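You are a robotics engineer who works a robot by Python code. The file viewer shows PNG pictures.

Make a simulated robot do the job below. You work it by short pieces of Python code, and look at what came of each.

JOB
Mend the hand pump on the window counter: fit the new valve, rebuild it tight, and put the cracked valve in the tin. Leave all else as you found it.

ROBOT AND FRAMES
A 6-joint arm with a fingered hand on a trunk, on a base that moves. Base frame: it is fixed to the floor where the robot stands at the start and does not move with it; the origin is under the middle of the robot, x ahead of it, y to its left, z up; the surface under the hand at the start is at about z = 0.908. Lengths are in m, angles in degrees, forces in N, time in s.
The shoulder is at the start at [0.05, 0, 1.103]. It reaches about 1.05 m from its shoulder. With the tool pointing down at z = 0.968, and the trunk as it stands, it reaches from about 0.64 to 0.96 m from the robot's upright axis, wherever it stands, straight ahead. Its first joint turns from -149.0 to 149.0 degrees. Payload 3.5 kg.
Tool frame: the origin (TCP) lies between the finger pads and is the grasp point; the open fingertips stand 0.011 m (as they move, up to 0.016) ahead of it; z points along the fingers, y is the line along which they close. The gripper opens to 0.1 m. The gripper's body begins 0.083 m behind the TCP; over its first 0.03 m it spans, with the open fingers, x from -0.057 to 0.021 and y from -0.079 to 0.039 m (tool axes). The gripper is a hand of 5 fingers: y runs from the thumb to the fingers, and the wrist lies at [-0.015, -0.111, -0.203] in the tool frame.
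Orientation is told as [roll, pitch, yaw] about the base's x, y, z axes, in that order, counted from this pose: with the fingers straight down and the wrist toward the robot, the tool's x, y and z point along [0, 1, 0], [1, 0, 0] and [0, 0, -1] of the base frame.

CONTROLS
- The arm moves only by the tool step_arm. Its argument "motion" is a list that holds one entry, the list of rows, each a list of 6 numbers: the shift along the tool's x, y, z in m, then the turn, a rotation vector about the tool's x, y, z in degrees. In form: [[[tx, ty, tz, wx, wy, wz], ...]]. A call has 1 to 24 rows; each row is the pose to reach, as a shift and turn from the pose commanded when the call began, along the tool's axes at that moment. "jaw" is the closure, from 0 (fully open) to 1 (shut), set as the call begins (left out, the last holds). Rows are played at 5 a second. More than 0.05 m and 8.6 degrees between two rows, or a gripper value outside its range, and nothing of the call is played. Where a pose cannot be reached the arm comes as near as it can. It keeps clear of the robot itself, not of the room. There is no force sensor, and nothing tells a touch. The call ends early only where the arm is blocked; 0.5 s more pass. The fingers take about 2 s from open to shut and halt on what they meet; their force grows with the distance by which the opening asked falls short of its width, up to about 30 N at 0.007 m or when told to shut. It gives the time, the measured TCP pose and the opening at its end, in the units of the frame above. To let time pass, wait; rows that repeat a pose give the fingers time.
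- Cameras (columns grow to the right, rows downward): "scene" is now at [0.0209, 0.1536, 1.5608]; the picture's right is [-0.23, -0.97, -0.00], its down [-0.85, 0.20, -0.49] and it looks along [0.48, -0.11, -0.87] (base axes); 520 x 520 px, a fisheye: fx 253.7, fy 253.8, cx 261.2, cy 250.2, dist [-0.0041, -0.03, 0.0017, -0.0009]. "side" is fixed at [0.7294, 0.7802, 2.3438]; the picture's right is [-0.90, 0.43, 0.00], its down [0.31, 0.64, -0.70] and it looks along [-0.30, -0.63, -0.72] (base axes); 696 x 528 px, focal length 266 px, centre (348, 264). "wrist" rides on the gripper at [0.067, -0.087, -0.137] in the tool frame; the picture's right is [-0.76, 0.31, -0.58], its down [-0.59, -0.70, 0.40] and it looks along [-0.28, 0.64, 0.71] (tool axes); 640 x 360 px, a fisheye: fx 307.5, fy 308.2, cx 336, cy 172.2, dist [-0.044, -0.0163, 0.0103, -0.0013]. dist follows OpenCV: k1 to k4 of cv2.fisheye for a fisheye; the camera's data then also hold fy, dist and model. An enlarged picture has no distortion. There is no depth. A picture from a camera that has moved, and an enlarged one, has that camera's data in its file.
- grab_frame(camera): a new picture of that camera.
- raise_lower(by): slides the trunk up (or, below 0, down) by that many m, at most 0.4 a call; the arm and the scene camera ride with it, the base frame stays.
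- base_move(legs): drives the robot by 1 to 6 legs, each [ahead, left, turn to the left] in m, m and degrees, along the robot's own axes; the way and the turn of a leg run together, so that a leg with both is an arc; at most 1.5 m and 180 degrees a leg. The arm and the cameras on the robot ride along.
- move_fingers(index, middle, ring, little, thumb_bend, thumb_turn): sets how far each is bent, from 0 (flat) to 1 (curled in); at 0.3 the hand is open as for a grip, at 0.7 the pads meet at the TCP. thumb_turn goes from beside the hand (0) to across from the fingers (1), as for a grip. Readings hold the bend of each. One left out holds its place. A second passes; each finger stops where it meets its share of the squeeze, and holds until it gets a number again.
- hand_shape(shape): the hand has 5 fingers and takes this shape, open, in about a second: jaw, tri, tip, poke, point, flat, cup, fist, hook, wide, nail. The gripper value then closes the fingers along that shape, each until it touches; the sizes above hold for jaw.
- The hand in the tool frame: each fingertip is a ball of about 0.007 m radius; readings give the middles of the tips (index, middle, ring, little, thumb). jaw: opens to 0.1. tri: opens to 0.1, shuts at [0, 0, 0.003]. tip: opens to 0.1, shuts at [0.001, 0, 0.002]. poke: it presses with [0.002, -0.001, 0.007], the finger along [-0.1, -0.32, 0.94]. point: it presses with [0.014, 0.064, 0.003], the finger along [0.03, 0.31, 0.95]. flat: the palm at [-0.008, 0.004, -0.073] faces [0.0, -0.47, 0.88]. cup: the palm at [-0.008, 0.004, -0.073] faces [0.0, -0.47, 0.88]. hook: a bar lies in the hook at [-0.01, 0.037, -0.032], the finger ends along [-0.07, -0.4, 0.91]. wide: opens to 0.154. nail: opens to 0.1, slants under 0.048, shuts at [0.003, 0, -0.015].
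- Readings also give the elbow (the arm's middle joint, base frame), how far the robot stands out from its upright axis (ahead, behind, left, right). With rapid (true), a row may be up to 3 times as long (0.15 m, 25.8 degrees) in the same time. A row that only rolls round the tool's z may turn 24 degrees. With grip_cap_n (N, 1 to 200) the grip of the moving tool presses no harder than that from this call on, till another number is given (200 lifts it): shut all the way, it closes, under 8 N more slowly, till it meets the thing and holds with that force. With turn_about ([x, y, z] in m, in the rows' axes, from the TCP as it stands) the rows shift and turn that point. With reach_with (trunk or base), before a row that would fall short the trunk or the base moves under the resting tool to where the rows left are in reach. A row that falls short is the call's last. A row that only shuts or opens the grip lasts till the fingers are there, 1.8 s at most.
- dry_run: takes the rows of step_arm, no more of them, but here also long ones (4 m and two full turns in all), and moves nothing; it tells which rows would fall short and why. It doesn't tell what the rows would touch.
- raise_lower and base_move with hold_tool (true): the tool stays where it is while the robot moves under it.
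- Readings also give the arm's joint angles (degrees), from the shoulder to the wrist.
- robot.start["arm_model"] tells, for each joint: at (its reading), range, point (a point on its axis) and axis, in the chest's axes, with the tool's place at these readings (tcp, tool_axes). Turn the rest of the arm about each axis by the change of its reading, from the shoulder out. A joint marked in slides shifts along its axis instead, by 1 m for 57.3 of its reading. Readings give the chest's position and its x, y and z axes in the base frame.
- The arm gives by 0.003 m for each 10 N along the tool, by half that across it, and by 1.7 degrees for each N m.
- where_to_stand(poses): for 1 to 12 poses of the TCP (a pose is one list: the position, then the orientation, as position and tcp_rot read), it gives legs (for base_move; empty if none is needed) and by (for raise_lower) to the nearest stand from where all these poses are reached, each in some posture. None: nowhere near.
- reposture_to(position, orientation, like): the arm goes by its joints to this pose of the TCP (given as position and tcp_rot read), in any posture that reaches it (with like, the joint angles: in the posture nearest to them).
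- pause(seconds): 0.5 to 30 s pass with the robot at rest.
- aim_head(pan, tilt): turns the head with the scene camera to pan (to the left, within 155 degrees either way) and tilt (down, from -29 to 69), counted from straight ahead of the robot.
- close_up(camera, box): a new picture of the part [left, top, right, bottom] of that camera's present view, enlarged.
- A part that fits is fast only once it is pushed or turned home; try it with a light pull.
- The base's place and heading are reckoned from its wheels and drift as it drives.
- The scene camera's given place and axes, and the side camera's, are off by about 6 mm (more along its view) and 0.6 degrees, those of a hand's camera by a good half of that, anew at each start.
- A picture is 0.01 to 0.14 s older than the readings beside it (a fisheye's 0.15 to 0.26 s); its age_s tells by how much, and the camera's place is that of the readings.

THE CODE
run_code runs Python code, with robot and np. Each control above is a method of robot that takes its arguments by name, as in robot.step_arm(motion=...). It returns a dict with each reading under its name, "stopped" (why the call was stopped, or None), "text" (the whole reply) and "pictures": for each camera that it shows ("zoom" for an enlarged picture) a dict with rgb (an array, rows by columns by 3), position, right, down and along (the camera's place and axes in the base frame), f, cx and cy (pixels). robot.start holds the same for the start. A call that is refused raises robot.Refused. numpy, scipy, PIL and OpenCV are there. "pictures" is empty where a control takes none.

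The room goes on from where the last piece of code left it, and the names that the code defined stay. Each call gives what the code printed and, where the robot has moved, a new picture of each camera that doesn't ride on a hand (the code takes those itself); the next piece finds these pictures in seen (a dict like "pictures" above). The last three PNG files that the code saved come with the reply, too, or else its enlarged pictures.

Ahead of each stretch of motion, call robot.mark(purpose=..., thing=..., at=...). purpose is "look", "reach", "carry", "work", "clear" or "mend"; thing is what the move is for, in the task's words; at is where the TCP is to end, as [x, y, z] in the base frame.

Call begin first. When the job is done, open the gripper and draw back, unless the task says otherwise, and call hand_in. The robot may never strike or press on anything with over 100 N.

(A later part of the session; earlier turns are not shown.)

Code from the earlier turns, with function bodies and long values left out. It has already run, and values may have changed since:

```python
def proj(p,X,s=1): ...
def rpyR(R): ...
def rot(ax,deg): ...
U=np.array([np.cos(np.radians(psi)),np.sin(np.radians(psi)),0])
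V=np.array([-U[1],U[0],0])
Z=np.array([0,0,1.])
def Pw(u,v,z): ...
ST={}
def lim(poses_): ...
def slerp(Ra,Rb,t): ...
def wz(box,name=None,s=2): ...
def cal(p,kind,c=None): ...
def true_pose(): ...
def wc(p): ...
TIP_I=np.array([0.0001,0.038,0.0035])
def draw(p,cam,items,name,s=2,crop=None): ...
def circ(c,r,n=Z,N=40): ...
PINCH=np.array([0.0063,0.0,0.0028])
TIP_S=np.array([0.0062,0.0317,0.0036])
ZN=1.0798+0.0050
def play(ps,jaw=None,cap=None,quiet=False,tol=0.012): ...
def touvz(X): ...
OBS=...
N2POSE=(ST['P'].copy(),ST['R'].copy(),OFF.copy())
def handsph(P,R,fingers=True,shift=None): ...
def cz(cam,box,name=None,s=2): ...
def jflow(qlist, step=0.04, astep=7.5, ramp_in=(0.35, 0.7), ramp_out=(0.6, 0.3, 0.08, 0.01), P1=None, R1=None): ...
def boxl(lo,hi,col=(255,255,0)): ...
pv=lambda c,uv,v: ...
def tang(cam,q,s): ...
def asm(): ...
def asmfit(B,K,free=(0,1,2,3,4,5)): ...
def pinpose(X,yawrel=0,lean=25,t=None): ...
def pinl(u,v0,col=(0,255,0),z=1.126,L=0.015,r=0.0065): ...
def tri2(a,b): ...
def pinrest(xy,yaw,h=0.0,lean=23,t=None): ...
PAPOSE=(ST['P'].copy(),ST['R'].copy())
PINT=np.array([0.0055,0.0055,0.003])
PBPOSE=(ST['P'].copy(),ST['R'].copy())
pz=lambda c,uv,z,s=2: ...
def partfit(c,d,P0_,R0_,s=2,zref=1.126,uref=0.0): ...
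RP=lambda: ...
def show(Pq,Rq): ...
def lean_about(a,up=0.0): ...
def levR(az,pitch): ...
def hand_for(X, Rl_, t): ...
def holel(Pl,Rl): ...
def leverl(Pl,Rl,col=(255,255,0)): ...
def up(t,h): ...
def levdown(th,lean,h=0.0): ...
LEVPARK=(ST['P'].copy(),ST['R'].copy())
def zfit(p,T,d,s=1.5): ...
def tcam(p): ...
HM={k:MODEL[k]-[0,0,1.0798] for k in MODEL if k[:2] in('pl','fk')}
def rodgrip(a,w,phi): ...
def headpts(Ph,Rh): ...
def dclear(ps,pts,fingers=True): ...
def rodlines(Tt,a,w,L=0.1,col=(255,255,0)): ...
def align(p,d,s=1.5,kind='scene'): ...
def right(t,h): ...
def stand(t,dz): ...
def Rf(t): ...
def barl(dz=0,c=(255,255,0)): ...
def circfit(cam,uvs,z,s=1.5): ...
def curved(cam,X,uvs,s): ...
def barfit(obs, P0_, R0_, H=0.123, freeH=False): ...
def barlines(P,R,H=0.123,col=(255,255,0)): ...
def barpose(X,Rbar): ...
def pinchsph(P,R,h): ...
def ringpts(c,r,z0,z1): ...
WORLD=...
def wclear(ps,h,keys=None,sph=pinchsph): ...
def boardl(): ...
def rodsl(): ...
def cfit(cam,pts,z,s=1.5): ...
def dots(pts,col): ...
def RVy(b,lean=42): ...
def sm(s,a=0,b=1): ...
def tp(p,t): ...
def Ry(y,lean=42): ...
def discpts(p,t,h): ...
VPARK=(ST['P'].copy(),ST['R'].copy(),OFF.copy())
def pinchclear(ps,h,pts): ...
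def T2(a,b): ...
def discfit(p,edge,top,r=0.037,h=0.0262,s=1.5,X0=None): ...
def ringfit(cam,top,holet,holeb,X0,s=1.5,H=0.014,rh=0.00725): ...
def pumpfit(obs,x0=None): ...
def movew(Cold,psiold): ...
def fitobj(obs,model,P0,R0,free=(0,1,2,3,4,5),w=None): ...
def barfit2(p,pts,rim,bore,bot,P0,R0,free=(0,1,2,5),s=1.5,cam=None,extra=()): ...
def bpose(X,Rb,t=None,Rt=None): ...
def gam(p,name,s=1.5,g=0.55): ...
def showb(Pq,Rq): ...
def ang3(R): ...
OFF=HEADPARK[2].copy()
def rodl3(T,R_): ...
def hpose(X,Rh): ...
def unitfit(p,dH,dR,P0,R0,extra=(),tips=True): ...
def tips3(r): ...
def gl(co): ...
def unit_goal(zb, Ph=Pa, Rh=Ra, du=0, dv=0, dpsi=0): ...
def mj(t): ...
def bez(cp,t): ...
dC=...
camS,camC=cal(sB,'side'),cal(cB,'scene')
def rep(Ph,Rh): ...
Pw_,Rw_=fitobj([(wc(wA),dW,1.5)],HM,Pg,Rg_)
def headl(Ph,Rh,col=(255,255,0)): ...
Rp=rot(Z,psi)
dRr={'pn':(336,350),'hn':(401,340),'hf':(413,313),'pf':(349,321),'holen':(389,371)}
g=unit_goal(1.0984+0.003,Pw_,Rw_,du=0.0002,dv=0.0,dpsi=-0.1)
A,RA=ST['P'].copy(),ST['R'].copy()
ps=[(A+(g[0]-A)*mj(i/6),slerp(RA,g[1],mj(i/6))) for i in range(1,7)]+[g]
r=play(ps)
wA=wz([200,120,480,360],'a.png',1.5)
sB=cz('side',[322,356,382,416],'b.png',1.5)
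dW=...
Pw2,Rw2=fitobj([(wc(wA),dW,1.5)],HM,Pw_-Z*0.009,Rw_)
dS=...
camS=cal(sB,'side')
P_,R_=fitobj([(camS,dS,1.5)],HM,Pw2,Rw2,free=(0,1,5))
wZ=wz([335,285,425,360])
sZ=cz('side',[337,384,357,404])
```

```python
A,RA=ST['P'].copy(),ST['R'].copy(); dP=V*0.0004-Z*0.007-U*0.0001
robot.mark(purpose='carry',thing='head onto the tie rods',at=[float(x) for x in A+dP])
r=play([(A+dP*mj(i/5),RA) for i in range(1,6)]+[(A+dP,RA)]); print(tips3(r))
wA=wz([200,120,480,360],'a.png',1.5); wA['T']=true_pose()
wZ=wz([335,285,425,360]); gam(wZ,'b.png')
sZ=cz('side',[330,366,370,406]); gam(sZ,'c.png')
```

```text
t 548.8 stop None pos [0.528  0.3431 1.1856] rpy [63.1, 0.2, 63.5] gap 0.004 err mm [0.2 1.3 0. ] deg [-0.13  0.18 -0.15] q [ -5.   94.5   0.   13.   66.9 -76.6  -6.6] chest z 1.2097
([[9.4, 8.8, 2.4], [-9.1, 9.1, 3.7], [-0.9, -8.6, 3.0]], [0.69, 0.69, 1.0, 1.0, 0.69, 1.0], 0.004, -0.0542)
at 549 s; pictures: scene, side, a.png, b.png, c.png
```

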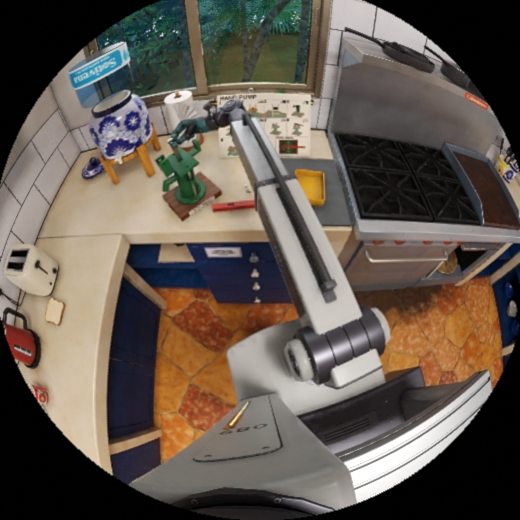

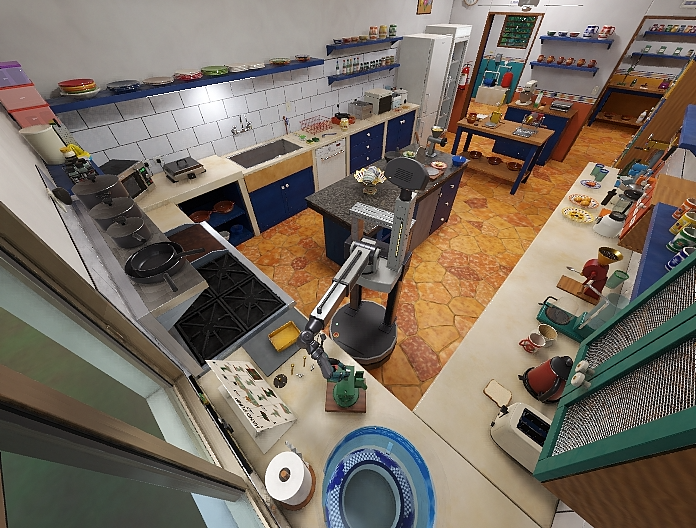

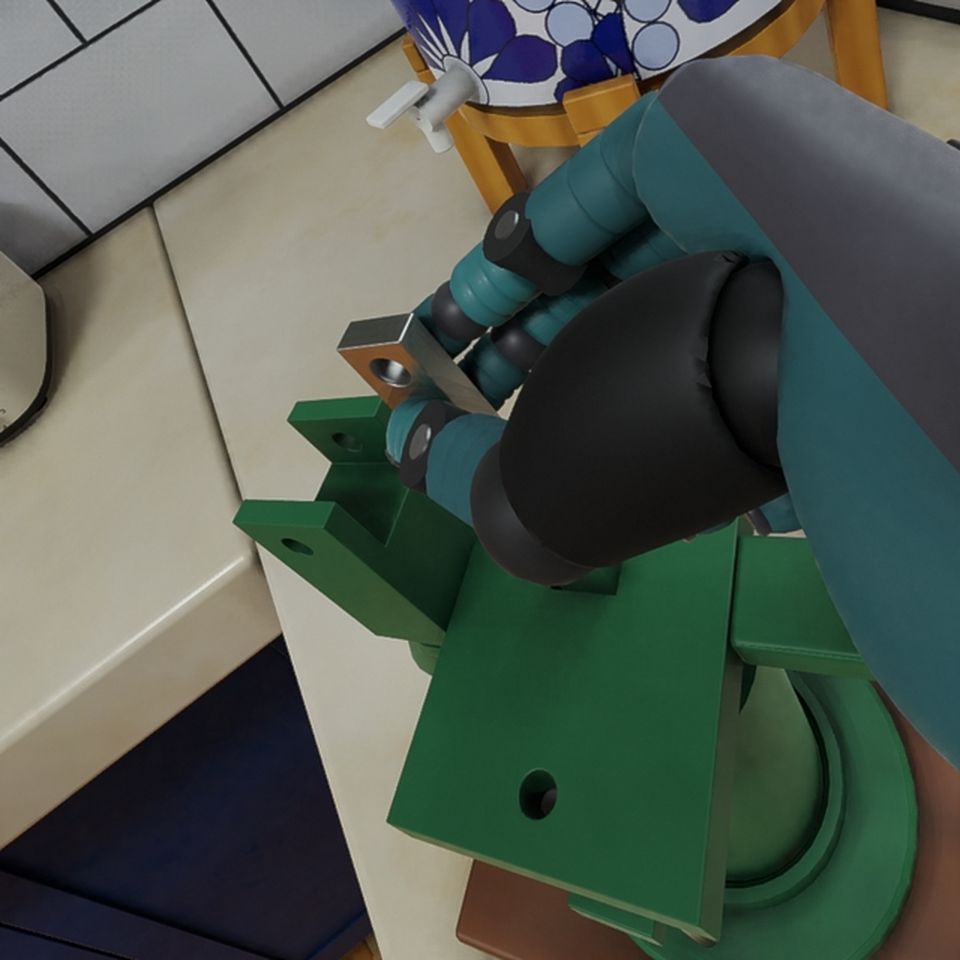

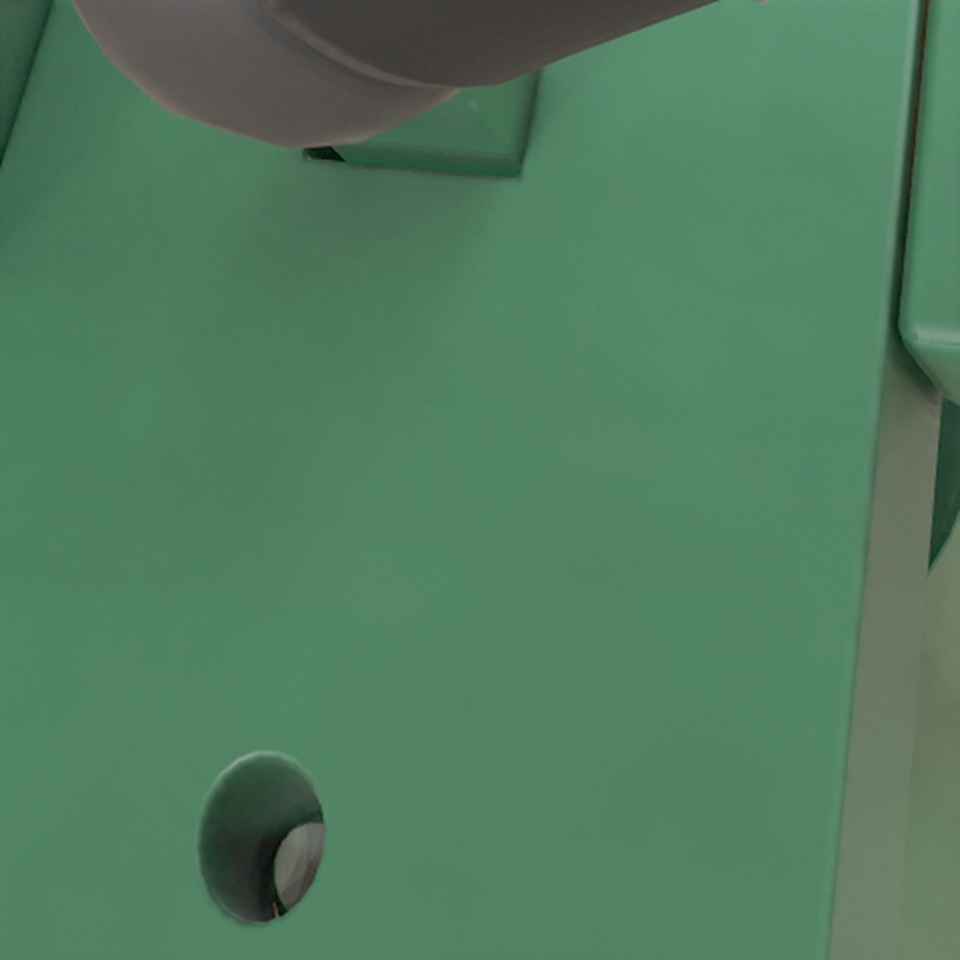

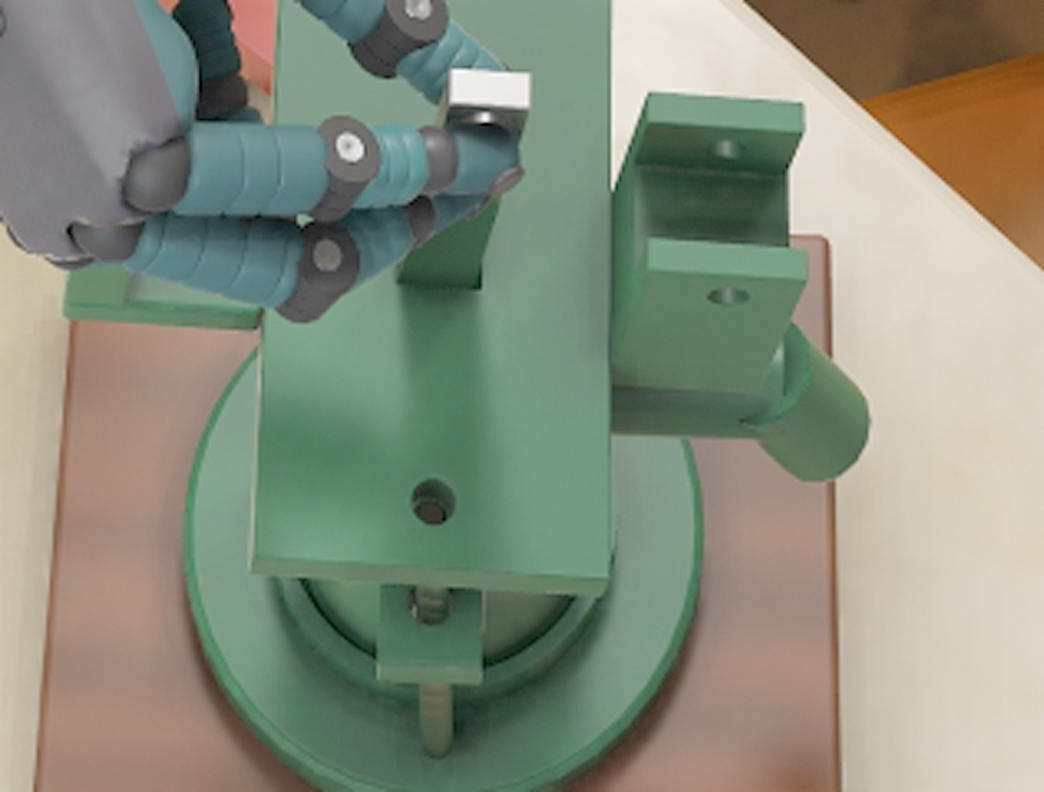

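```python
A,RA=ST['P'].copy(),ST['R'].copy(); piv=Pw(0,0,1.0965)
def rpose(a,dz):
    Y=rot(V,a); return piv+Y@(A+OFF-piv)-OFF-Z*dz,Y@RA
seq=[(0.5,0.0003),(1.8,0.0008),(3.4,0.0014),(5.0,0.0022),(6.1,0.0036),(6.5,0.006),(6.5,0.009),(6.5,0.012),(6.5,0.0135),(6.5,0.014)]
ps=[rpose(*s_) for s_ in seq]; print(lim(ps),rpyR(ps[-1][1]),touvz(ps[-1][0]+OFF))
robot.mark(purpose='carry',thing='piston into the barrel, head onto the barrel',at=[float(x) for x in ps[-1][0]])
r=play(ps); print(tips3(r))
wA=wz([200,120,480,360],'a.png',1.5); wA['T']=true_pose()
sB=cz('side',[322,356,382,416],'b.png',1.5)
cB=cz('scene',[148,130,228,222],'c.png',1.5)
```

```text
([], array([ -4.8,  91.6,   0. ,  13. ,  67.5, -77.6,  -7.4]), array([ -3.6,  94.3,   0. ,  13.3,  73.1, -76.7,  -6.6])) [69.4997 -0.0619 63.6434] [[0.0025 0.0019 1.1702]]
t 550.9 stop None pos [0.5349 0.3395 1.1702] rpy [69.7, 0.0, 64.1] gap 0.0046 err mm [-1.8  2.2 -1.7] deg [0.03 0.21 0.46] q [ -3.7  91.5   0.   13.3  73.2 -77.7  -7.4] chest z 1.2096
([[9.4, 8.8, 2.4], [-9.1, 9.1, 3.7], [-0.9, -8.6, 3.0]], [0.69, 0.69, 1.0, 1.0, 0.69, 1.0], 0.0046, -0.0542)
at 551 s; pictures: scene, side, a.png, b.png, c.png
```

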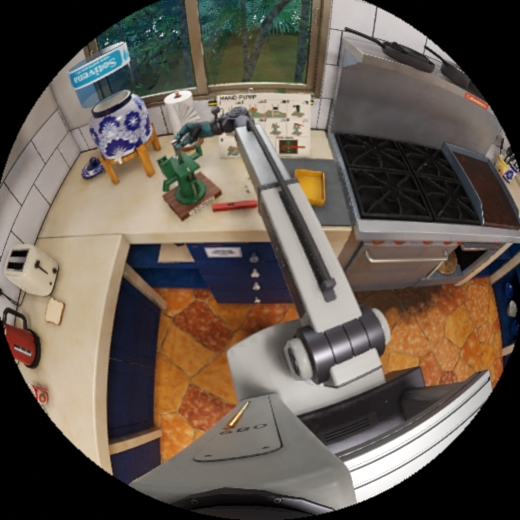

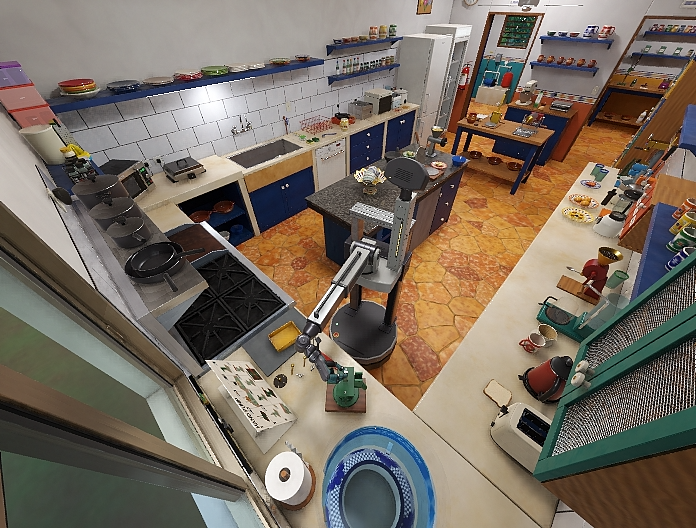

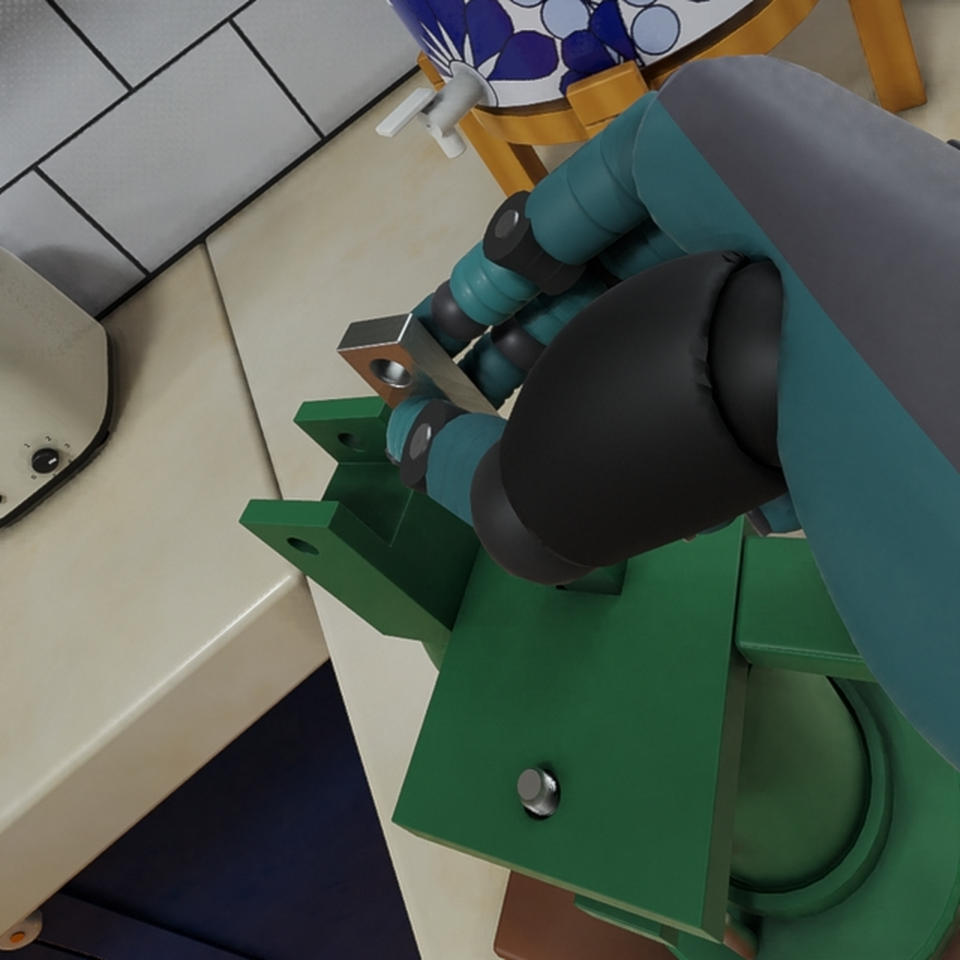

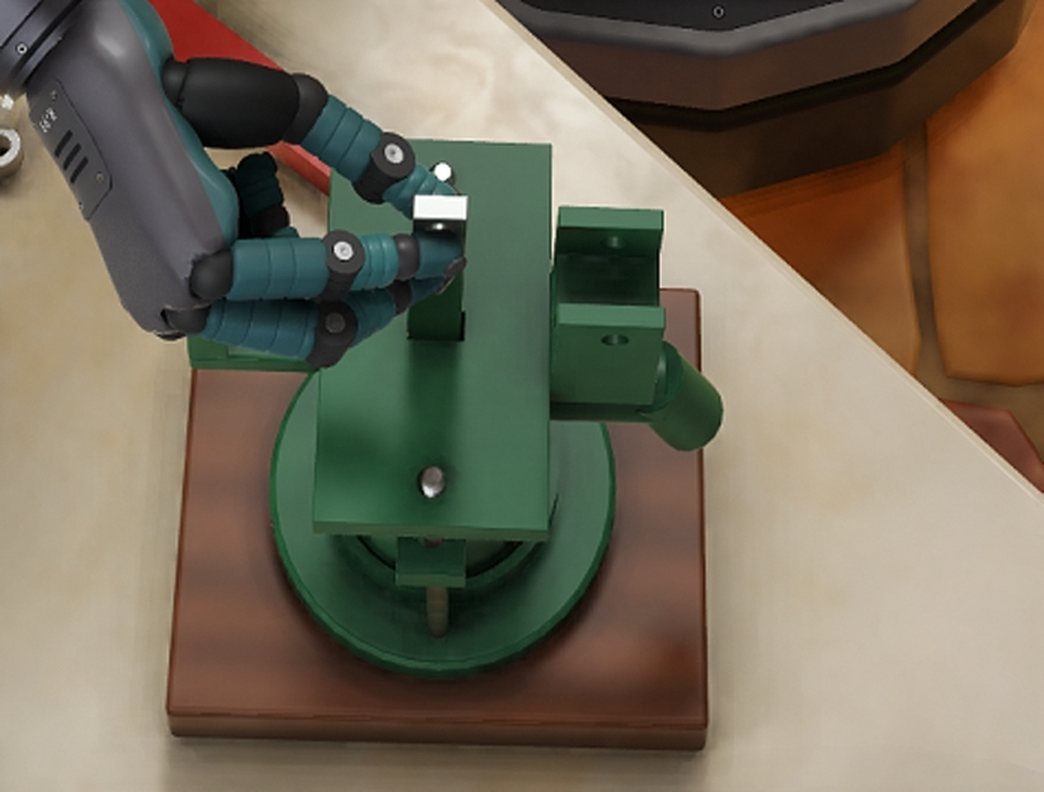

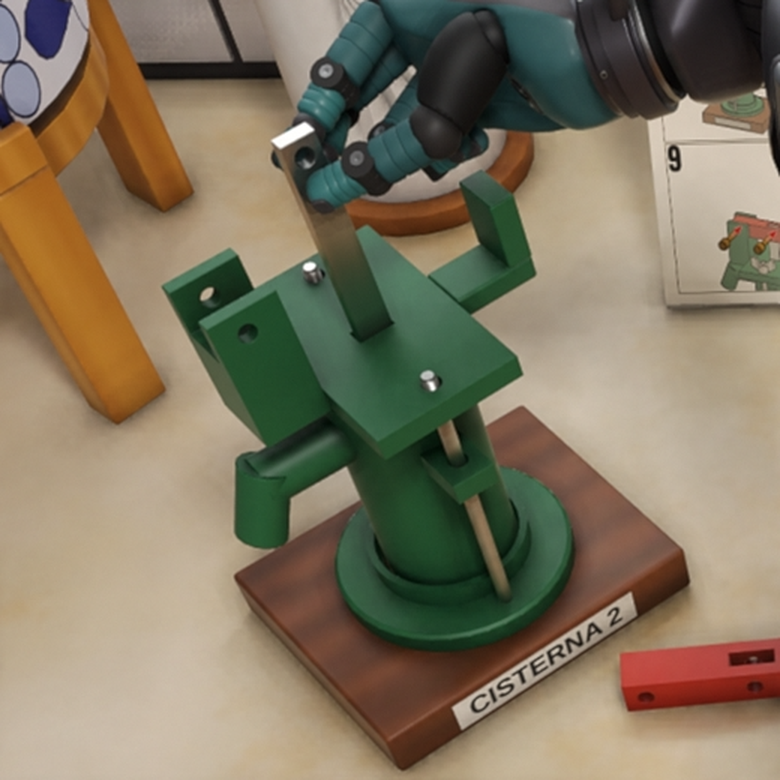

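```python
HS=headpts(Pw(0,0,1.0798),Rp)
HS=np.r_[HS,[Pw(0,s_*0.0516,z) for s_ in(1,-1) for z in(1.085,1.092,1.098)]]
A,RA=ST['P'].copy(),ST['R'].copy(); G=A+OFF+RA@np.array([0,0,0.003]); print(touvz(G))
def lowpose(a,dz,du=0):
    Y=rot(V,-a); return G+Y@(A+OFF-G)-OFF-Z*dz+U*du,Y@RA
for a in (0,10,20,30,40):
    print(a,[ (round(dz*1000),dclear([lowpose(a,dz)],HS)[0]) for dz in (0.0125,0.02,0.03,0.04,0.05,0.058)],lim([lowpose(a,0.05)])[2])
```

```text
[[-0.0003  0.0019  1.1692]]
0 [(12, (8, 12)), (20, (1, 12)), (30, (-4, 12)), (40, (-5, 12)), (50, (-6, 6)), (58, (-7, 6))] [ -3.6  87.5   0.   13.3  74.  -76.3 -11.4]
10 [(12, (19, 12)), (20, (12, 12)), (30, (3, 12)), (40, (-5, 12)), (50, (-6, 12)), (58, (-5, 12))] [ -4.5  90.3   0.   12.9  65.2 -74.7 -12.3]
20 [(12, (31, 14)), (20, (24, 12)), (30, (15, 12)), (40, (5, 12)), (50, (-4, 12)), (58, (-6, 12))] [ -5.9  92.8   0.   12.6  56.1 -73.1 -13. ]
30 [(12, (30, 14)), (20, (26, 14)), (30, (24, 14)), (40, (17, 12)), (50, (8, 12)), (58, (1, 12))] [ -7.8  95.1   0.   12.2  46.8 -71.3 -13.3]
40 [(12, (29, 14)), (20, (25, 14)), (30, (23, 14)), (40, (23, 14)), (50, (20, 12)), (58, (13, 12))] [-10.   97.    0.   11.8  37.2 -69.4 -13.4]
at 551 s; pictures: none, as the robot has not moved
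```

```python
ps=[lowpose(0,dz,du=-0.0005*min(1,dz/0.006)) for dz in (0.001,0.004,0.008,0.011,0.0135,0.015,0.0155,0.0155)]
robot.mark(purpose='carry',thing='head onto the barrel',at=[float(x) for x in ps[-1][0]])
r=play(ps); print(tips3(r))
wA=wz([200,120,480,360],'a.png',1.5); wA['T']=true_pose()
sB=cz('side',[322,356,382,416],'b.png',1.5)
cB=cz('scene',[148,130,228,222],'c.png',1.5)
```

```text
t 552.6 stop None pos [0.5359 0.3376 1.1581] rpy [69.7, 0.0, 64.0] gap 0.0045 err mm [-0.3  0.   1.7] deg [0.03 0.21 0.36] q [ -3.6  90.4   0.   13.3  73.5 -77.5  -8.5] chest z 1.2097
([[9.4, 8.8, 2.4], [-9.1, 9.1, 3.7], [-0.9, -8.6, 3.0]], [0.69, 0.69, 1.0, 1.0, 0.69, 1.0], 0.0045, -0.0542)
at 553 s; pictures: scene, side, a.png, b.png, c.png
```

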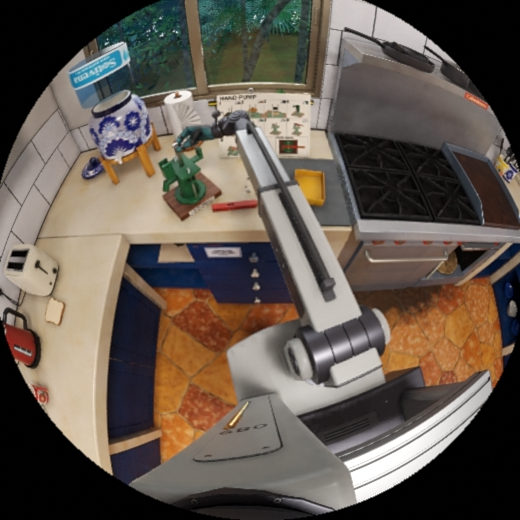

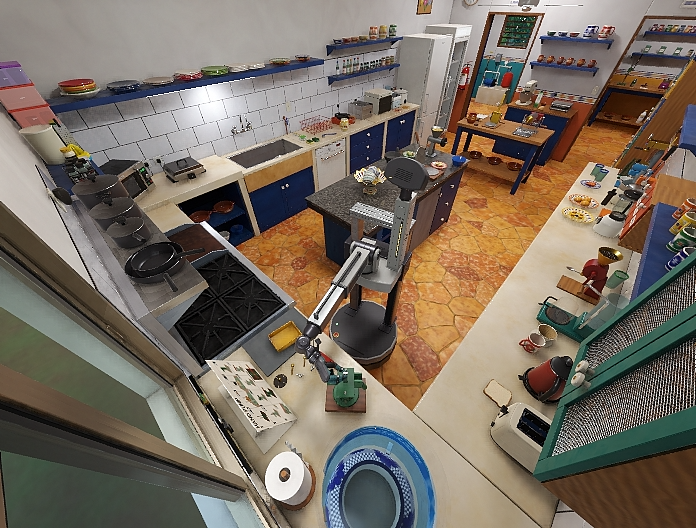

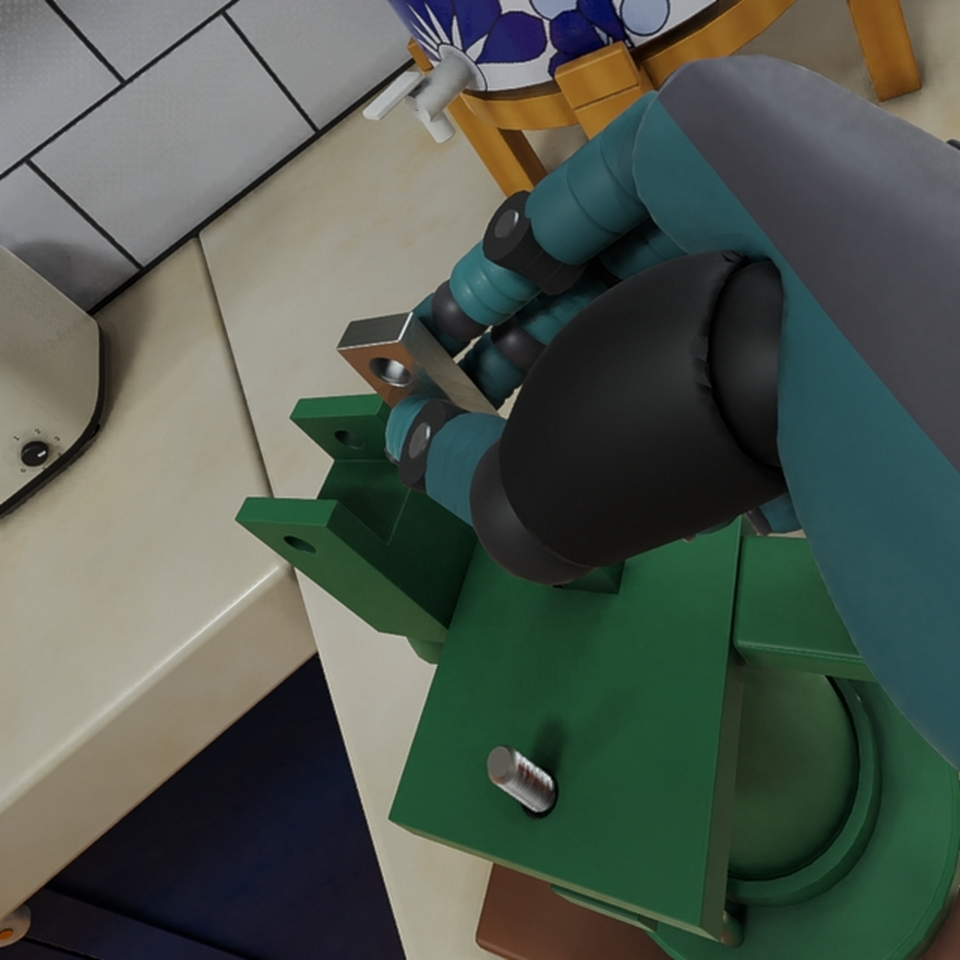

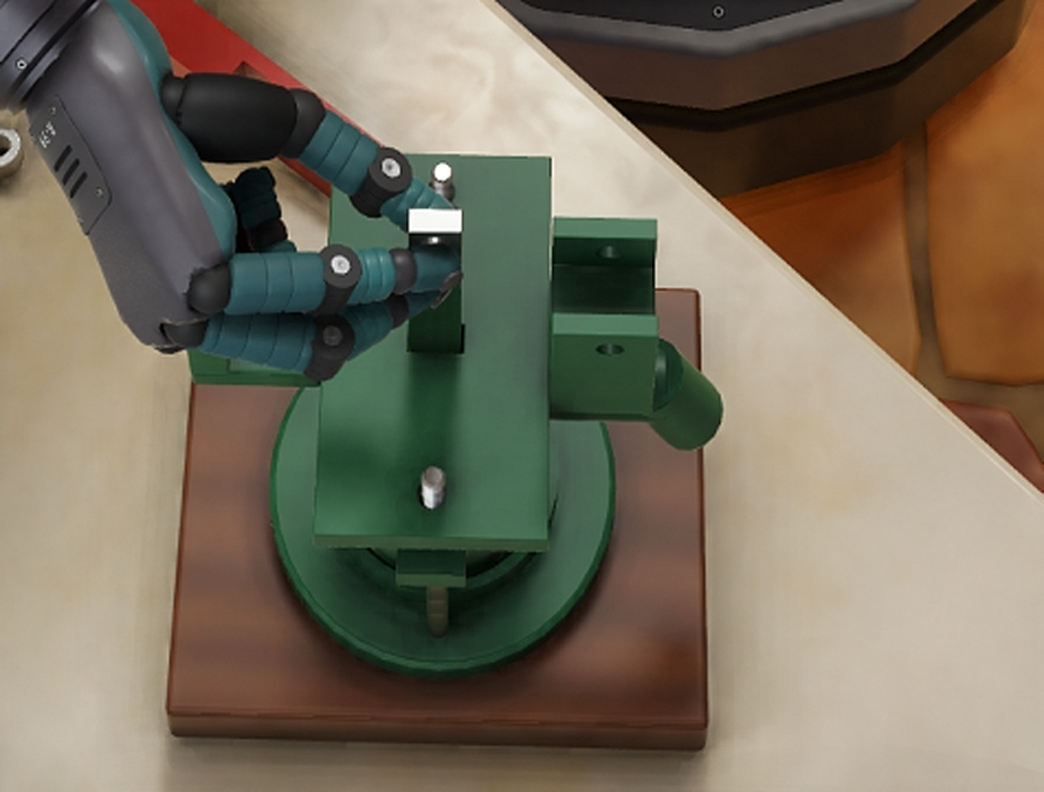

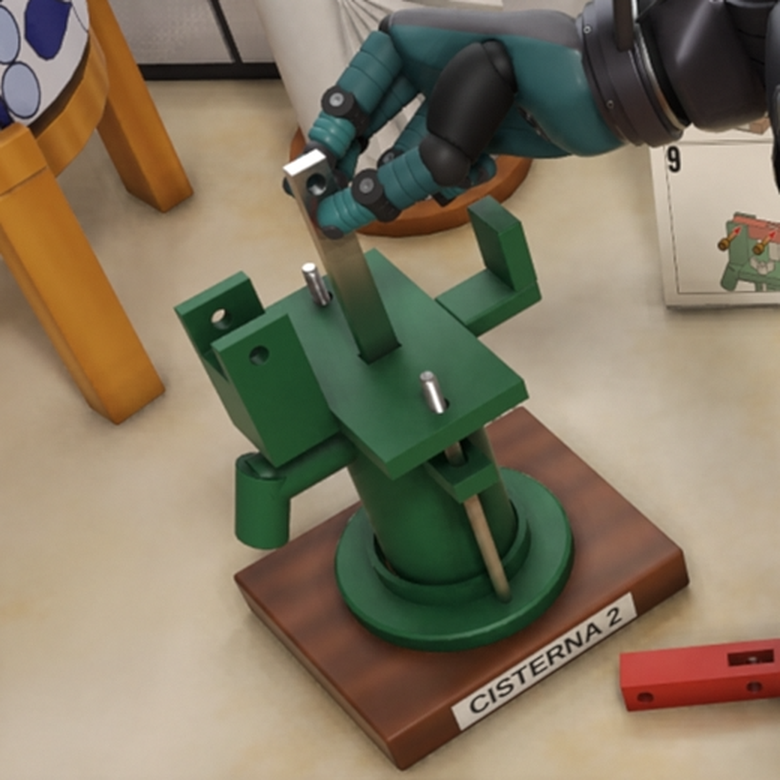

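```python
N=12
ps=[lowpose(33*mj(min(1,i/(N-2))),0.0155+0.0415*mj(i/N),du=-0.0005+0.001*mj(i/N)) for i in range(1,N+1)]
print(dclear(ps,HS),lim(ps))
robot.mark(purpose='carry',thing='piston down into the barrel',at=[float(x) for x in ps[-1][0]])
r=play(ps,jaw=0.958); print(tips3(r))
wA=wz([200,120,480,360],'a.png',1.5); wA['T']=true_pose()
sB=cz('side',[322,356,382,416],'b.png',1.5)
cB=cz('scene',[148,130,228,222],'c.png',1.5)
```

```text
[(5, 12), (6, 12), (7, 12), (9, 12), (10, 12), (12, 12), (12, 12), (11, 12), (9, 12), (6, 12), (5, 12), (5, 12)] ([], array([ -8.4,  90.4,   0. ,  12. ,  44.1, -77. , -13.8]), array([ -3.7,  95.4,   0. ,  13.2,  73.1, -70.3,  -8.7]))
t 556.0 stop None pos [0.535  0.3382 1.1168] rpy [36.8, 0.4, 63.8] gap 0.0045 err mm [-1.2  0.6  0.6] deg [-0.01  0.34  0.21] q [ -8.4  95.1   0.   12.2  44.3 -70.7 -13.8] chest z 1.2101
([[8.5, 8.9, 3.0], [-7.7, 8.9, 3.7], [0.1, -10.4, 3.5]], [0.68, 0.68, 0.94, 0.96, 0.68, 1.0], 0.0045, -0.0411)
at 556 s; pictures: scene, side, a.png, b.png, c.png
```

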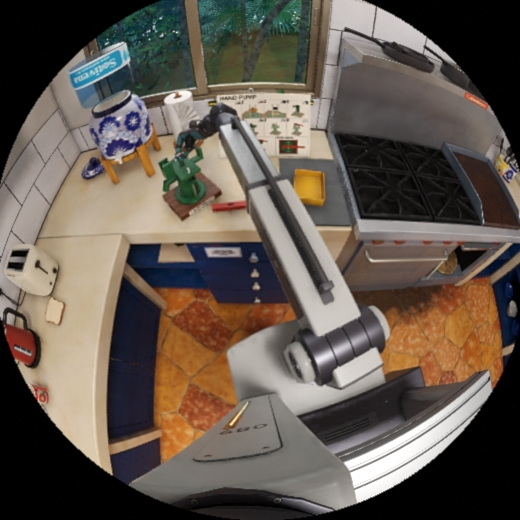

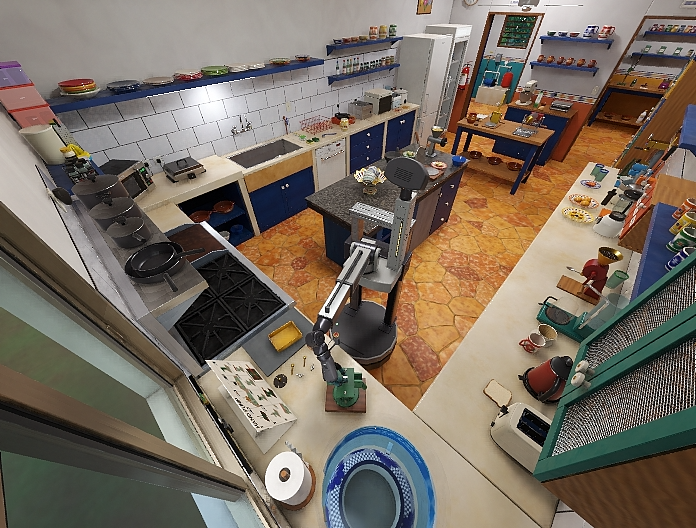

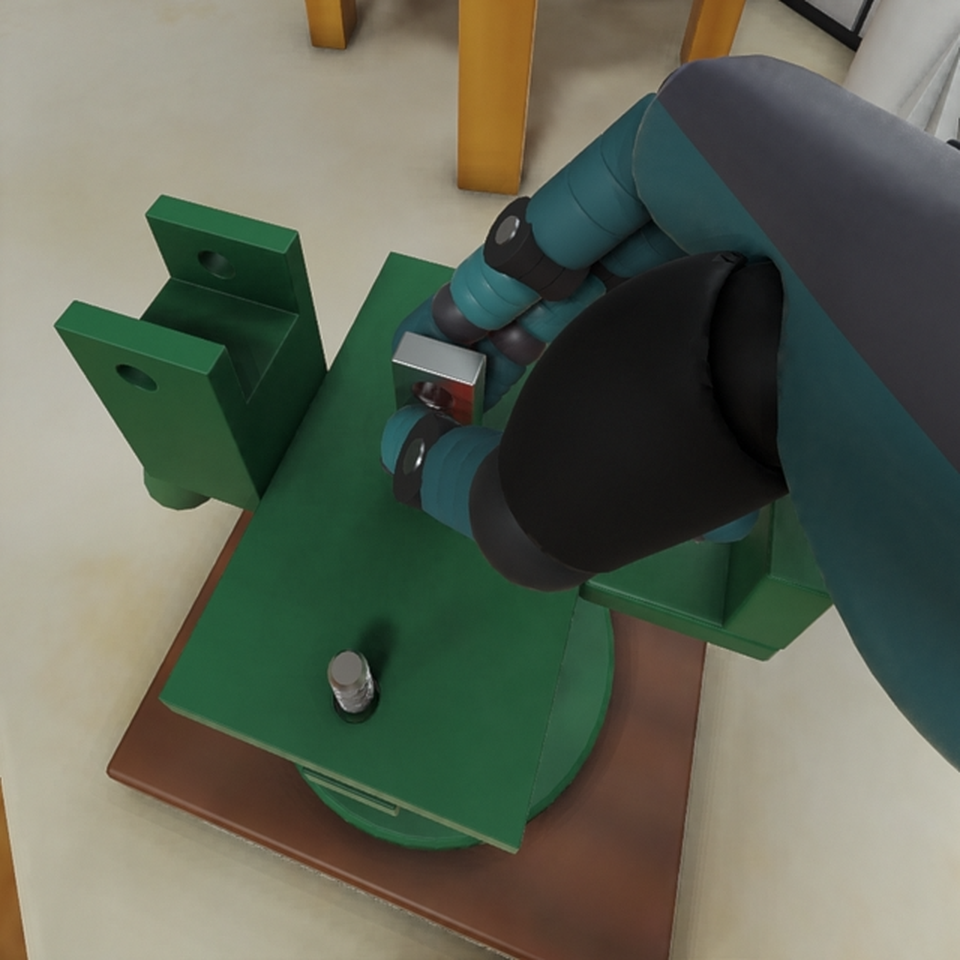

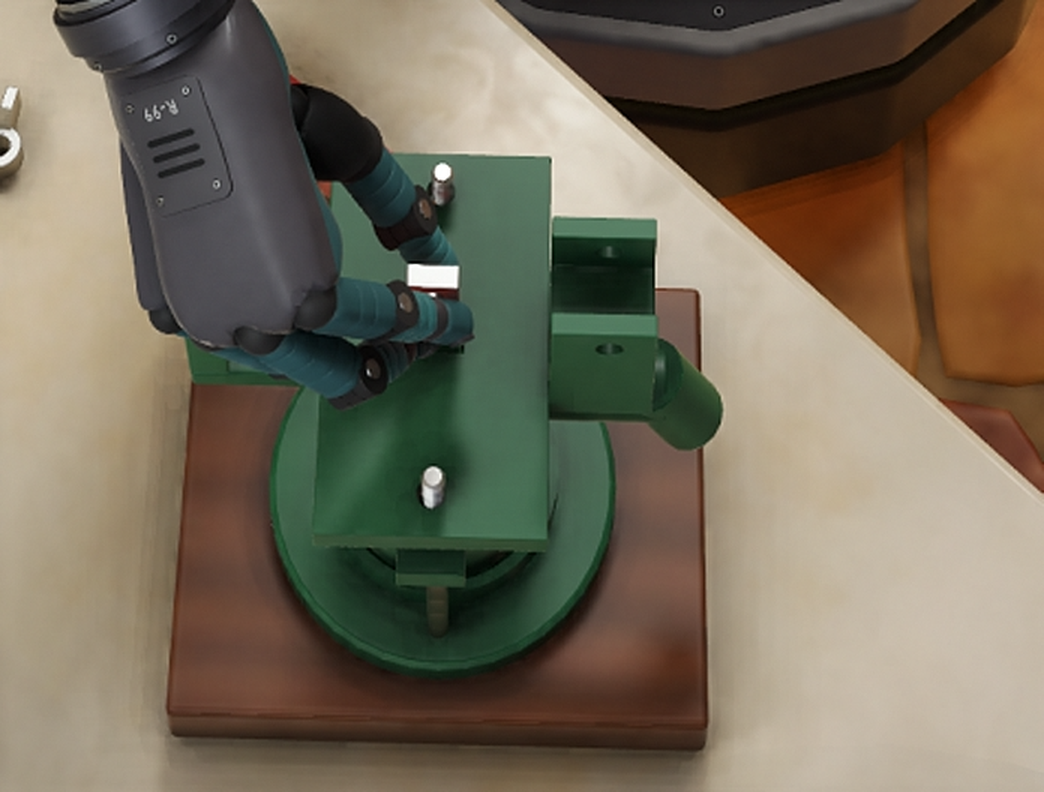

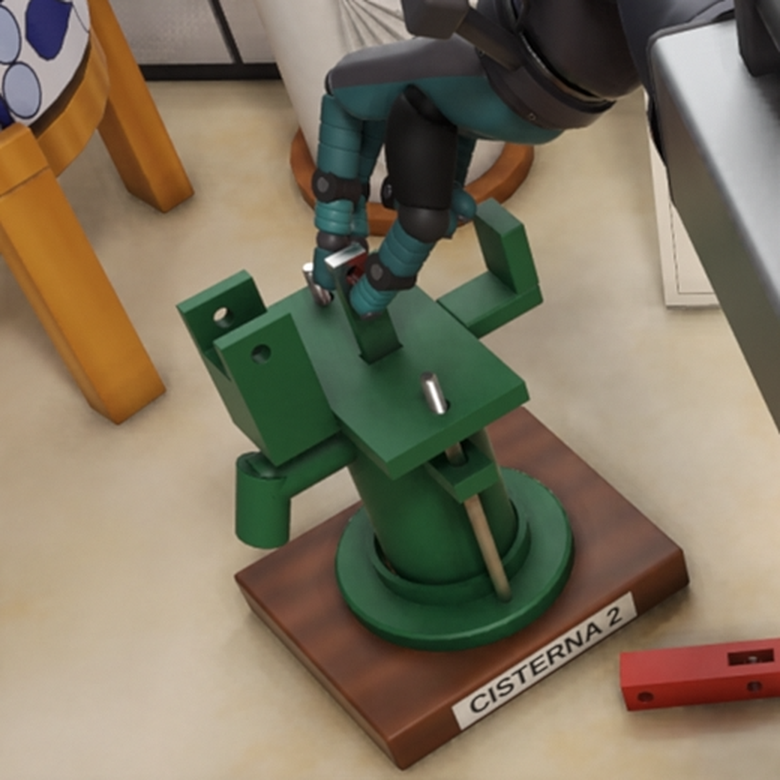

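```python
dW={'pl_pn':(160,699),'pl_hn':(520,849),'pl_pf':(391,252),'fk_pn':(54,325),'fk_hn':(210,373),'fk_pni':(75,300),'fk_hni':(225,347),'fk_pfi':(145,215),'fk_pf':(162,195),'fk_hf':(298,231),'fk_hfi':(288,252),'hole_n':(357,699)}
dRr={'pn':(392,361),'hn':(476,386),'hf':(486,354),'pf':(406,332)}
Ph,Rh,Pt=unitfit(wA,dW,dRr,Pw(0,0,1.0798),Rp); print(touvz(Ph),touvz(Pt)); rep(Ph,Rh)
draw(wA,wc(wA),headl(Ph,Rh)+rodsl()+boardl(),'a.png',1.5)
draw(sB,cal(sB,'side'),headl(Pw(0,0,1.0798),Rp)+rodsl()+boardl(),'b.png',1.5)
print(TIP_S,N2POSE,PAPOSE,PBPOSE,LEVPARK,VPARK,PINT,ZN)
```

```text
rms 1.21 max 3.5
rms 0.81 max 1.7
head [0.5344 0.3393 1.0778] (np.float64(-27.02), array([-0.18, -0.09])) cup bottom [0.5345 0.3394 1.0384] rod top [0.5347 0.3392 1.1329] [0.0004 0.0002 0.0551]
  tip 0 [ -8.9  10.6 -15.8]
  tip 1 [  3.7  10.7 -25.9]
  tip 4 [ -2.2  -8.7 -21. ]
[[0.0018 0.     1.0778]] [[0.0021 0.0001 1.1329]]
near [1.7, 0.1, -32.1] far [2.0, 0.1, -31.8] cup [1.9, 0.2, -30.1] tilt u,v [-0.1 -0.2]
[0.0062 0.0317 0.0036] (array([0.7182, 0.1441, 0.9141]), array([[-0.7793,  0.6168,  0.1102],
       [ 0.6068,  0.7868, -0.113 ],
       [-0.1564, -0.0212, -0.9875]]), array([-0.    ,  0.0049, -0.001 ])) (array([0.7293, 0.0664, 0.9117]), array([[ 0.3825,  0.9096,  0.1623],
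       [ 0.8373, -0.4155,  0.3554],
       [ 0.3907, -0.    , -0.9205]])) (array([0.6549, 0.0513, 0.9111]), array([[ 0.3866,  0.9096,  0.1523],
       [ 0.8463, -0.4155,  0.3334],
       [ 0.3665,  0.    , -0.9304]])) (array([0.5056, 0.2064, 0.9209]), array([[-0.5  ,  0.866,  0.   ],
       [ 0.866,  0.5  ,  0.   ],
       [ 0.   ,  0.   , -1.   ]])) (array([0.8186, 0.1179, 0.9204]), array([[-0.1923,  0.9659, -0.1732],
       [ 0.7178,  0.2588,  0.6463],
       [ 0.6691, -0.    , -0.7431]]), array([0.0001, 0.0013, 0.001 ])) [0.0055 0.0055 0.003 ] 1.0848
at 556 s; pictures: a.png, b.png
```

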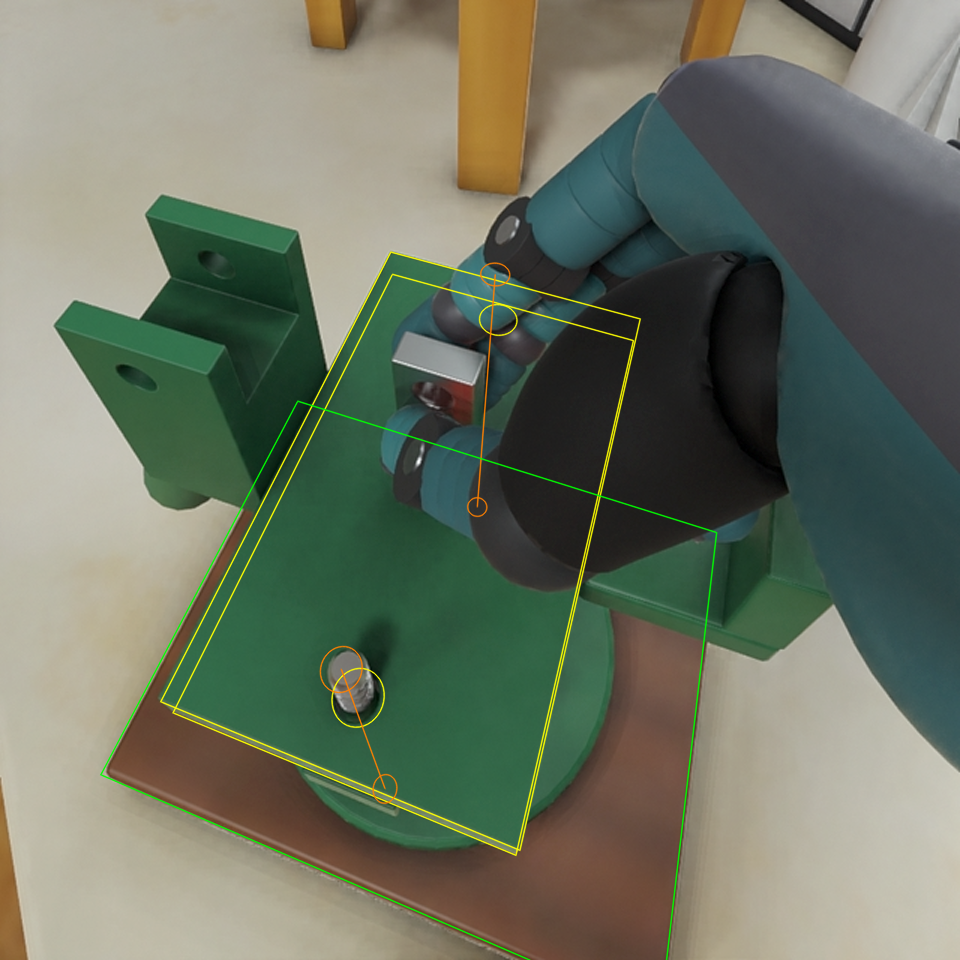

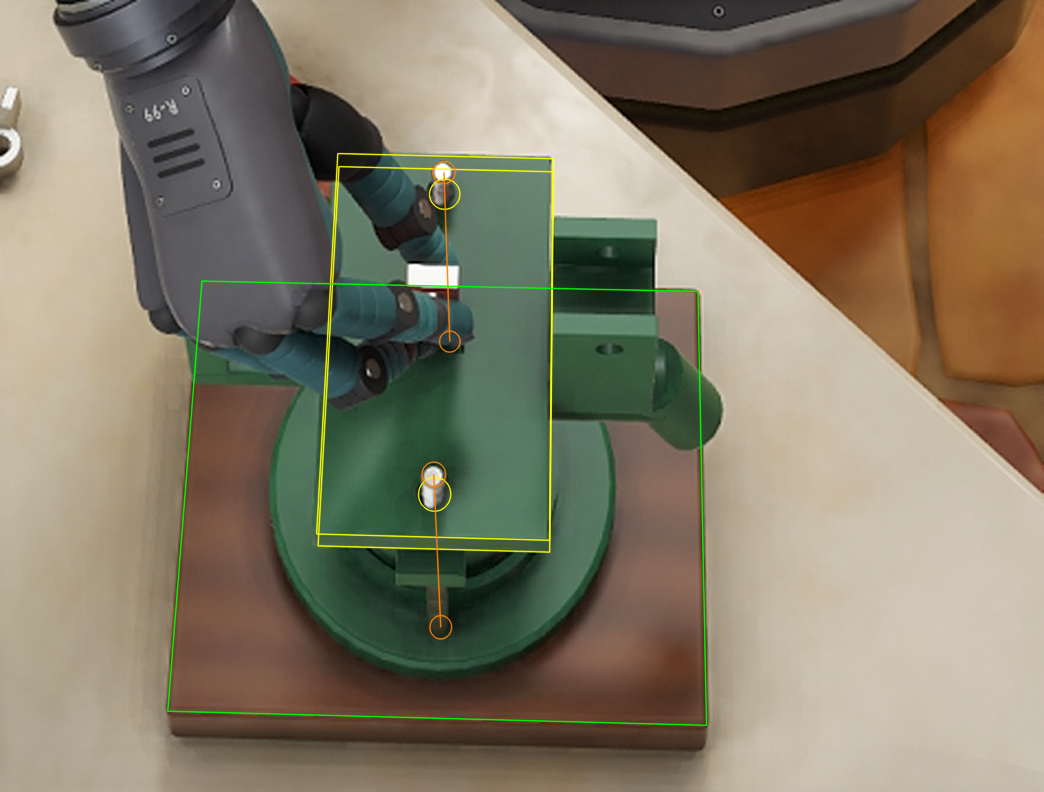

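```python
import linecache,re
ks=sorted([k for k in linecache.cache if re.fullmatch(r'code\d+',k)],key=lambda k:int(k[4:]))
print(len(ks),ks[:3],ks[-3:])
SRC={int(k[4:]):''.join(linecache.cache[k][2]) for k in ks}
for n,s_ in SRC.items():
    if any(w in s_ for w in('turns_loop(','spin(','cpose(')) and ('play(' in s_ or 'turns_loop(' in s_):
        print(n,[l.strip()[:170] for l in s_.splitlines() if 'move_fingers' in l or 'robot.mark' in l])
print(OBS.keys(),WORLD.keys(),PINCH,TIP_I)
```

```text
343 ['code0', 'code1', 'code2'] ['code340', 'code341', 'code342']
39 []
40 []
42 ["robot.mark(purpose='reach',thing='near wing nut',at=g[0].tolist())"]
52 ["robot.mark(purpose='work',thing='near wing nut',at=ipose(*npol(-1,327,0.0175),1.104,18,tip=TIP_S,lean=13)[0].tolist())"]
54 ["robot.mark(purpose='work',thing='near wing nut',at=ST['P'].tolist())"]
55 []
56 ["robot.mark(purpose='reach',thing='near wing nut',at=g[0].tolist())"]
70 ['r=upd(robot.move_fingers(index=0.605,thumb_bend=0.605,thumb_turn=0.955)); fing()']
71 ['r=upd(robot.move_fingers(index=0.633,thumb_bend=0.637)); fing()', "robot.mark(purpose='work',thing='far wing nut',at=cpose(1,170,1.097,-12)[0].tolist())"]
77 ["robot.mark(purpose='reach',thing='far wing nut',at=cpose(1,150,ZN+0.0065,-8)[0].tolist())", 'r=upd(robot.move_fingers(index=0.585,thumb_bend=0.585),quiet=True); fing()']
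78 ['r=upd(robot.move_fingers(index=0.665,thumb_bend=0.648),quiet=True); fing()', "robot.mark(purpose='carry',thing='far wing nut',at=[0.70,0.16,0.915])"]
88 []
342 ["print(n,[l.strip()[:170] for l in s_.splitlines() if 'move_fingers' in l or 'robot.mark' in l])"]
dict_keys(['rodn', 'rodf', 'board']) dict_keys(['rods', 'ring', 'head', 'barrel', 'board']) [0.0063 0.     0.0028] [0.0001 0.038  0.0035]
at 556 s; pictures: none, as the robot has not moved
```

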